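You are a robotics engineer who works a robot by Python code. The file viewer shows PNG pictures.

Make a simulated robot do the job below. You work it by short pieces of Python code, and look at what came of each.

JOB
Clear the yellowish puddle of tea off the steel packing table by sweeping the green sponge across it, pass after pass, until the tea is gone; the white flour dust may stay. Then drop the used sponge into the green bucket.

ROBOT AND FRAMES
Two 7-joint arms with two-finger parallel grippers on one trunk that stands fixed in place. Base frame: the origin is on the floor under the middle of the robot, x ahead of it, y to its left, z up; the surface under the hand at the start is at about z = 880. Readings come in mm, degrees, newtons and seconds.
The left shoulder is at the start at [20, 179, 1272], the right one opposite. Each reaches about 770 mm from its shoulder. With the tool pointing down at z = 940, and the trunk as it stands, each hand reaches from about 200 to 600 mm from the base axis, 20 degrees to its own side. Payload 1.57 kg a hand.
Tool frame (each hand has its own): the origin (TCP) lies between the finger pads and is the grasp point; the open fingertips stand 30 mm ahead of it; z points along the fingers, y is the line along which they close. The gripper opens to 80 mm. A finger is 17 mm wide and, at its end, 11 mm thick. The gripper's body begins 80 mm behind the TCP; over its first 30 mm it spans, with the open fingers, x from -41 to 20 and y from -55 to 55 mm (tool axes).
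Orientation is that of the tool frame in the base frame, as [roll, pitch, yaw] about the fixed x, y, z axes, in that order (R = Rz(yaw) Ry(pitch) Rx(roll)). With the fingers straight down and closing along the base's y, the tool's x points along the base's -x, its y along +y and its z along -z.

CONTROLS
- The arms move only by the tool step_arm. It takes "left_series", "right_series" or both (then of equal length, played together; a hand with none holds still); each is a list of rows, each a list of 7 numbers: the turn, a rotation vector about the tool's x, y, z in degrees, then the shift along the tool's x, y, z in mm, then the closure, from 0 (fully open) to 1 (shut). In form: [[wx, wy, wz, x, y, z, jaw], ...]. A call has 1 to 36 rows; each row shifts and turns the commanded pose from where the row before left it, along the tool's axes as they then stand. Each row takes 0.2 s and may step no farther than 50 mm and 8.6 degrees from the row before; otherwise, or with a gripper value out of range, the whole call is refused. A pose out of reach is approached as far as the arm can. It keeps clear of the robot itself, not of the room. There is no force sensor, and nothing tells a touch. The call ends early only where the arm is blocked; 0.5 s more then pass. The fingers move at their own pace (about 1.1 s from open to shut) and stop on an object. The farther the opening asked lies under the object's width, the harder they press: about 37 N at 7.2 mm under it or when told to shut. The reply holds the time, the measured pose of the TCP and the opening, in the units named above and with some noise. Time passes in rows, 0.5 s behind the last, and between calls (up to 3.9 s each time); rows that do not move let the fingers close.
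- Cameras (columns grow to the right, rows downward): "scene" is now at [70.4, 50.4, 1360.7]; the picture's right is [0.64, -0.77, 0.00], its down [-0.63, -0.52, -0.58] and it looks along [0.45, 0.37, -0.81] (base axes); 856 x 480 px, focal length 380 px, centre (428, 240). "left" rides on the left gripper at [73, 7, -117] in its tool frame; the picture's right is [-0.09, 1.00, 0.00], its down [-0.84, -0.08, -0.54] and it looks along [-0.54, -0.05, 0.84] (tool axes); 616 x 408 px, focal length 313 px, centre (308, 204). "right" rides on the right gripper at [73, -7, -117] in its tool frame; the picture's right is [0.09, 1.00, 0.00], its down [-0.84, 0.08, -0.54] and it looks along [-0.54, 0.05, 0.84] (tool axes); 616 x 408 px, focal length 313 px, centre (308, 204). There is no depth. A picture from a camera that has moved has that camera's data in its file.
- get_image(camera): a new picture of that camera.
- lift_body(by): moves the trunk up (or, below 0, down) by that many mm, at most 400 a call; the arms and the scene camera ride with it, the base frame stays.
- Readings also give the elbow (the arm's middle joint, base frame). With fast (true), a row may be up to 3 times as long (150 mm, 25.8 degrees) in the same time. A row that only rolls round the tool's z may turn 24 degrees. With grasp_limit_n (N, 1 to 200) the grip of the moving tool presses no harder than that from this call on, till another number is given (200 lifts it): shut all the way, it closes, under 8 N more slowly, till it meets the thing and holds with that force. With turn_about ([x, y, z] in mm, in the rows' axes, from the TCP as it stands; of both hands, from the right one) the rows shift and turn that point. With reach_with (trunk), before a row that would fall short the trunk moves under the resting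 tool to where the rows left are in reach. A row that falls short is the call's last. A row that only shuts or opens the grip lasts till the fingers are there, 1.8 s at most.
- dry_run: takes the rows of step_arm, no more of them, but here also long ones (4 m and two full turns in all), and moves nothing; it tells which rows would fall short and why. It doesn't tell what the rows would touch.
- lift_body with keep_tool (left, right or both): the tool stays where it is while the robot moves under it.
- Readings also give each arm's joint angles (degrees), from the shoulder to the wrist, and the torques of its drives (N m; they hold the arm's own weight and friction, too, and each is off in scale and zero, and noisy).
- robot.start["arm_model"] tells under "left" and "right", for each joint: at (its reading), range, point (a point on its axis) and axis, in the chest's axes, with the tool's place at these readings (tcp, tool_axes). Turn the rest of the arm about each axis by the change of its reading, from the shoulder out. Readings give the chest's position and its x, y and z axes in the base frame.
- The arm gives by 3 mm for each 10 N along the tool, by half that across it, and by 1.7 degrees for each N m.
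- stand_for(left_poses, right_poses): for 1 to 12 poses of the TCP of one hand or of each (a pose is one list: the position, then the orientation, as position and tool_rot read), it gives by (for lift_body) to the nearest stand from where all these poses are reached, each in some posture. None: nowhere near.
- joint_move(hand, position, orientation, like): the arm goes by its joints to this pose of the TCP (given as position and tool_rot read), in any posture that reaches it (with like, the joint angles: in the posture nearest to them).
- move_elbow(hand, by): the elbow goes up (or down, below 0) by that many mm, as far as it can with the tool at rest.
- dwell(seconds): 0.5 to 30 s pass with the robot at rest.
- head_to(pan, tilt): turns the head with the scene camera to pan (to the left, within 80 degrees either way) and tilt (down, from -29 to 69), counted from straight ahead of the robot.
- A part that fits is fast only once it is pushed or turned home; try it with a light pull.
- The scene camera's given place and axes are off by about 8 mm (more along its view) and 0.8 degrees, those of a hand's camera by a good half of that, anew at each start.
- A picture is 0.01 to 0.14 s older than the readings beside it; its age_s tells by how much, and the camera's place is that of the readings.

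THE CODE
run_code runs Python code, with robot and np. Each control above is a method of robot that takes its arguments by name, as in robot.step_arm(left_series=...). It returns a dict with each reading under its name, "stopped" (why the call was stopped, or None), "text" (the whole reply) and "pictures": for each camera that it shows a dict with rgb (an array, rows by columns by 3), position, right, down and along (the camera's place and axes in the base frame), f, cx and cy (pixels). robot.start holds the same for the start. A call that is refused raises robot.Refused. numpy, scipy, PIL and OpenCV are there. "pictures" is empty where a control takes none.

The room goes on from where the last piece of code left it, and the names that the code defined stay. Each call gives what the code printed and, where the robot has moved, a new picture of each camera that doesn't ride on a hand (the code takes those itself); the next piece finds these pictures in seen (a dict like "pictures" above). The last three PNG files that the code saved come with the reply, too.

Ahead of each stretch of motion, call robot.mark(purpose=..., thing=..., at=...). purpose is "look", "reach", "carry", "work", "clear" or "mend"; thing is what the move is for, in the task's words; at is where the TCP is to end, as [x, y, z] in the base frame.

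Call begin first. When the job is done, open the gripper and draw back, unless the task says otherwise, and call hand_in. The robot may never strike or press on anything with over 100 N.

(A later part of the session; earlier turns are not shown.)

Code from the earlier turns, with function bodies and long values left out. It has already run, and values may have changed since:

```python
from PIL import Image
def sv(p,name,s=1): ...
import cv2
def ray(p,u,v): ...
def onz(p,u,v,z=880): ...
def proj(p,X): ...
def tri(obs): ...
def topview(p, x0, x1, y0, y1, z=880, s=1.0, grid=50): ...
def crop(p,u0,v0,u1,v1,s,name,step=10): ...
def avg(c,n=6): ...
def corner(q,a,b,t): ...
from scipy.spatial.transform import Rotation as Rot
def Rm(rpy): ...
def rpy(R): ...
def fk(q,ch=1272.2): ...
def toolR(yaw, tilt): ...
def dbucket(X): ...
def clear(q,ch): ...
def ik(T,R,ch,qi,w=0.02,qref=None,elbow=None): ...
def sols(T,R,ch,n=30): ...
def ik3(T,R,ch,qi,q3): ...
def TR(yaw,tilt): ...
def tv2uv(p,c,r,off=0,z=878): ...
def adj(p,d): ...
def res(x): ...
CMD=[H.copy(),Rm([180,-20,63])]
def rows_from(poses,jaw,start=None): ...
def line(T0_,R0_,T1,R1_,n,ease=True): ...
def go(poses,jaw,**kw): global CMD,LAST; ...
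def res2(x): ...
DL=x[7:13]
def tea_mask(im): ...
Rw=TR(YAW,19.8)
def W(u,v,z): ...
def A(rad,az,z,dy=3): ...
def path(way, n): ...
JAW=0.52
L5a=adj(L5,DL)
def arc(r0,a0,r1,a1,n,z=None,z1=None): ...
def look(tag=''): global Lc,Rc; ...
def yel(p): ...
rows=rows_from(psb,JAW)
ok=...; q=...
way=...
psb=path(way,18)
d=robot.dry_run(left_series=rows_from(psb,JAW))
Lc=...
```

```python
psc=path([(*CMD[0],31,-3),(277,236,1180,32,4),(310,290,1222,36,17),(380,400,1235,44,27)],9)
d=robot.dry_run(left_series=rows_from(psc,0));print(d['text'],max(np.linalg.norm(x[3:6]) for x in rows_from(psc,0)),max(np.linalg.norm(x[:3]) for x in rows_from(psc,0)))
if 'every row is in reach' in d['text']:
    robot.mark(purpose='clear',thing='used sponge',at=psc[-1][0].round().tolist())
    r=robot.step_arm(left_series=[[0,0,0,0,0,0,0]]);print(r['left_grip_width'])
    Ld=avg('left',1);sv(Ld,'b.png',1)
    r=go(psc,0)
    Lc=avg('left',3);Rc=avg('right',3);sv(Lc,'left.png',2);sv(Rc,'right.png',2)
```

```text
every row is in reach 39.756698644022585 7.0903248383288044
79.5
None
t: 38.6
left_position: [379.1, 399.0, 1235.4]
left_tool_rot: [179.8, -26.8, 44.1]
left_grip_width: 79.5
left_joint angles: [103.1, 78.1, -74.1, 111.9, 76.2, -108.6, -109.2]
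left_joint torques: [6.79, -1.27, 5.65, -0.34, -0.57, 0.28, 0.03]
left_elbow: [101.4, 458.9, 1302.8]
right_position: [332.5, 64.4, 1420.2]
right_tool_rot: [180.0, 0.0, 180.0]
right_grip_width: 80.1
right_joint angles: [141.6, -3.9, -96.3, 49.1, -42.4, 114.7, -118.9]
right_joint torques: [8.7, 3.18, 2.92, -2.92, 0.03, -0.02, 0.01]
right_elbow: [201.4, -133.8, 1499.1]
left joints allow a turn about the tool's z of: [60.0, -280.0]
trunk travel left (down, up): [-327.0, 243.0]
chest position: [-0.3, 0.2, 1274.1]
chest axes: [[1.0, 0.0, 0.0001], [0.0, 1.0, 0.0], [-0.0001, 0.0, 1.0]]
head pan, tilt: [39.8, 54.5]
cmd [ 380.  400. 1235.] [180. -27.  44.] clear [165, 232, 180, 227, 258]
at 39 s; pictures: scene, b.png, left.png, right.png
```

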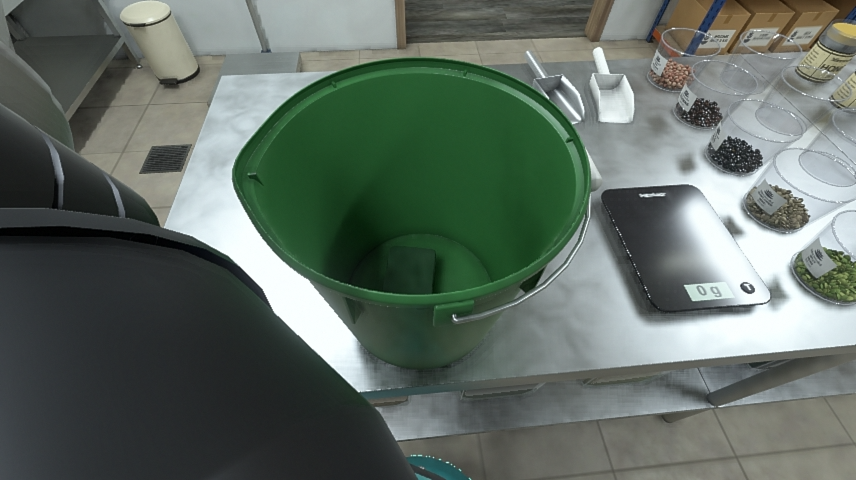

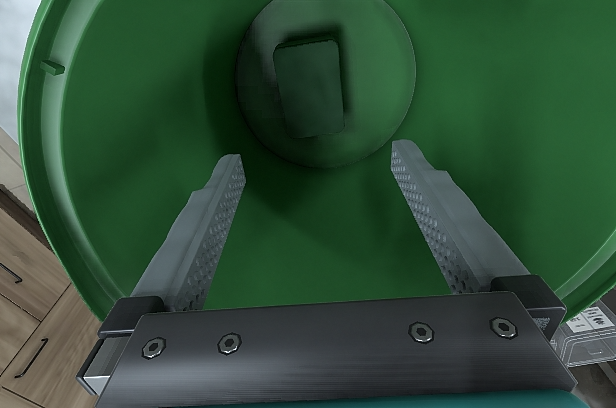

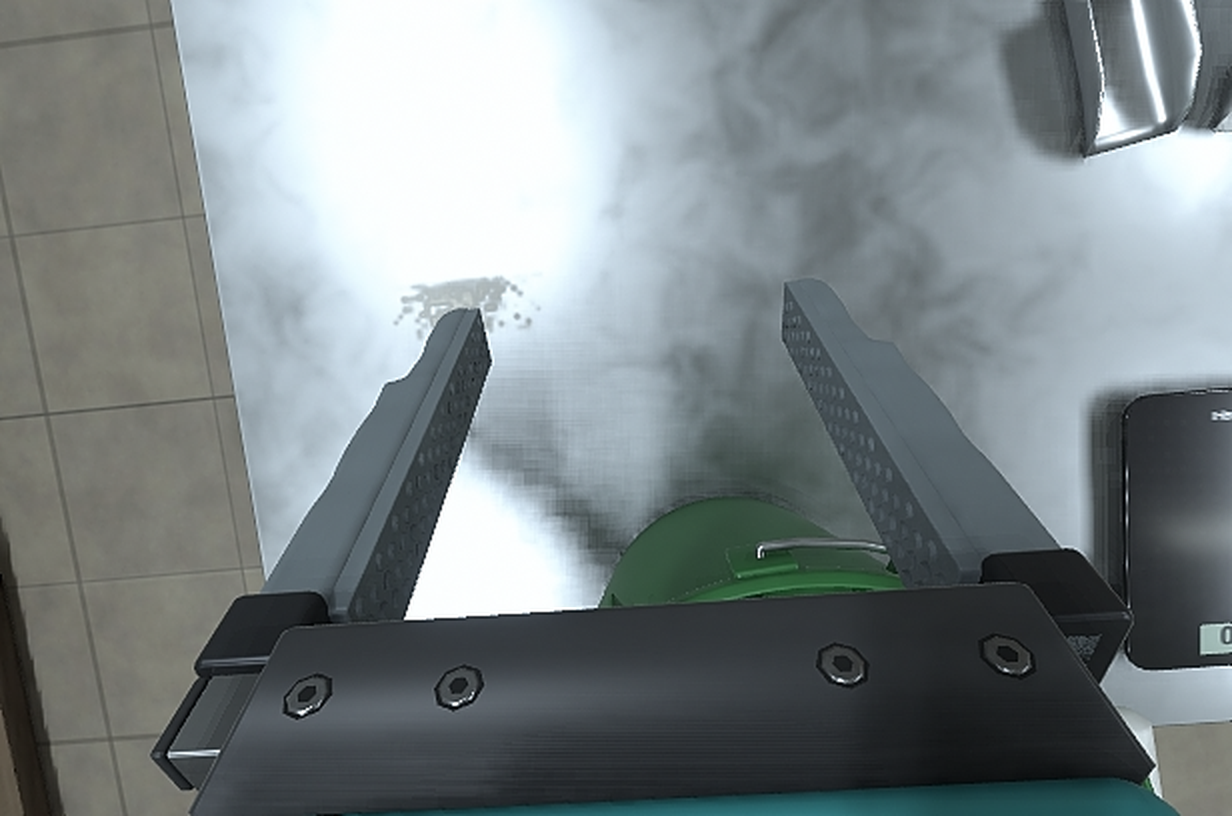

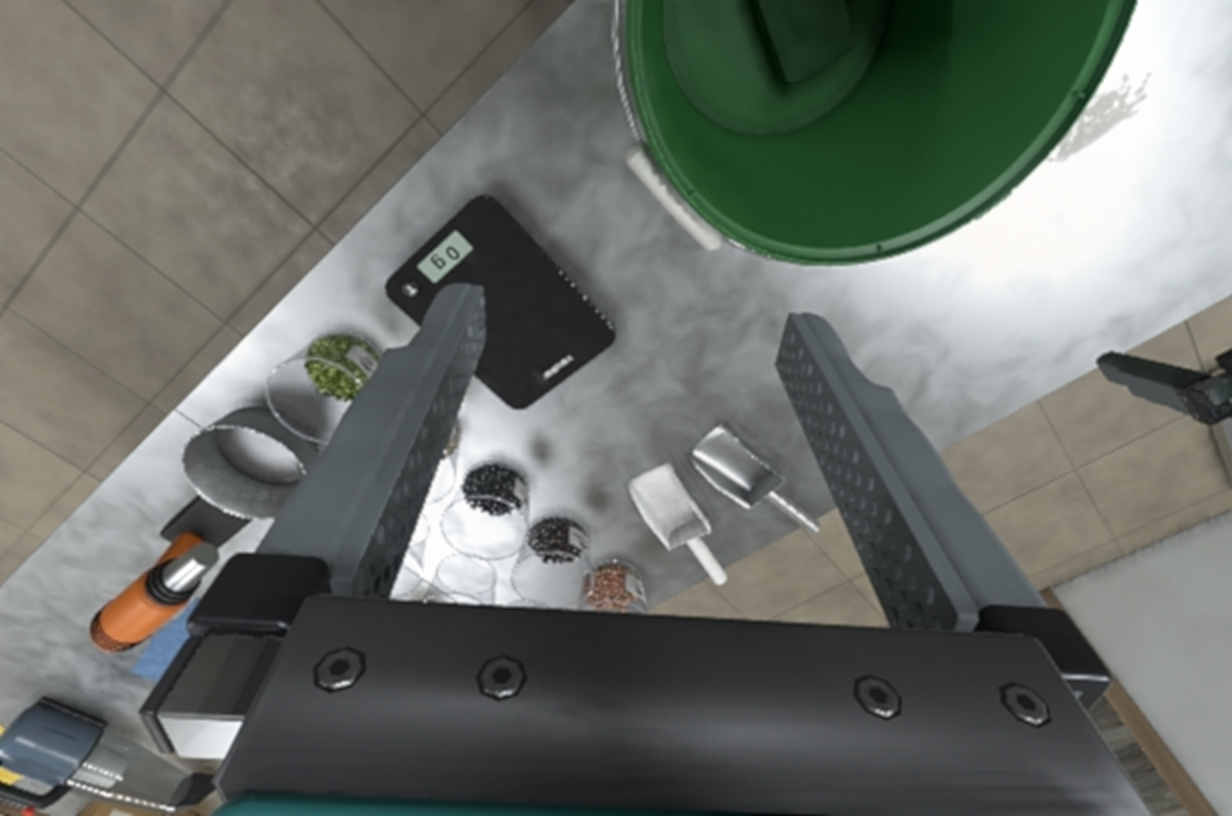

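Request:
hand_in()

```text
Handed in.
```

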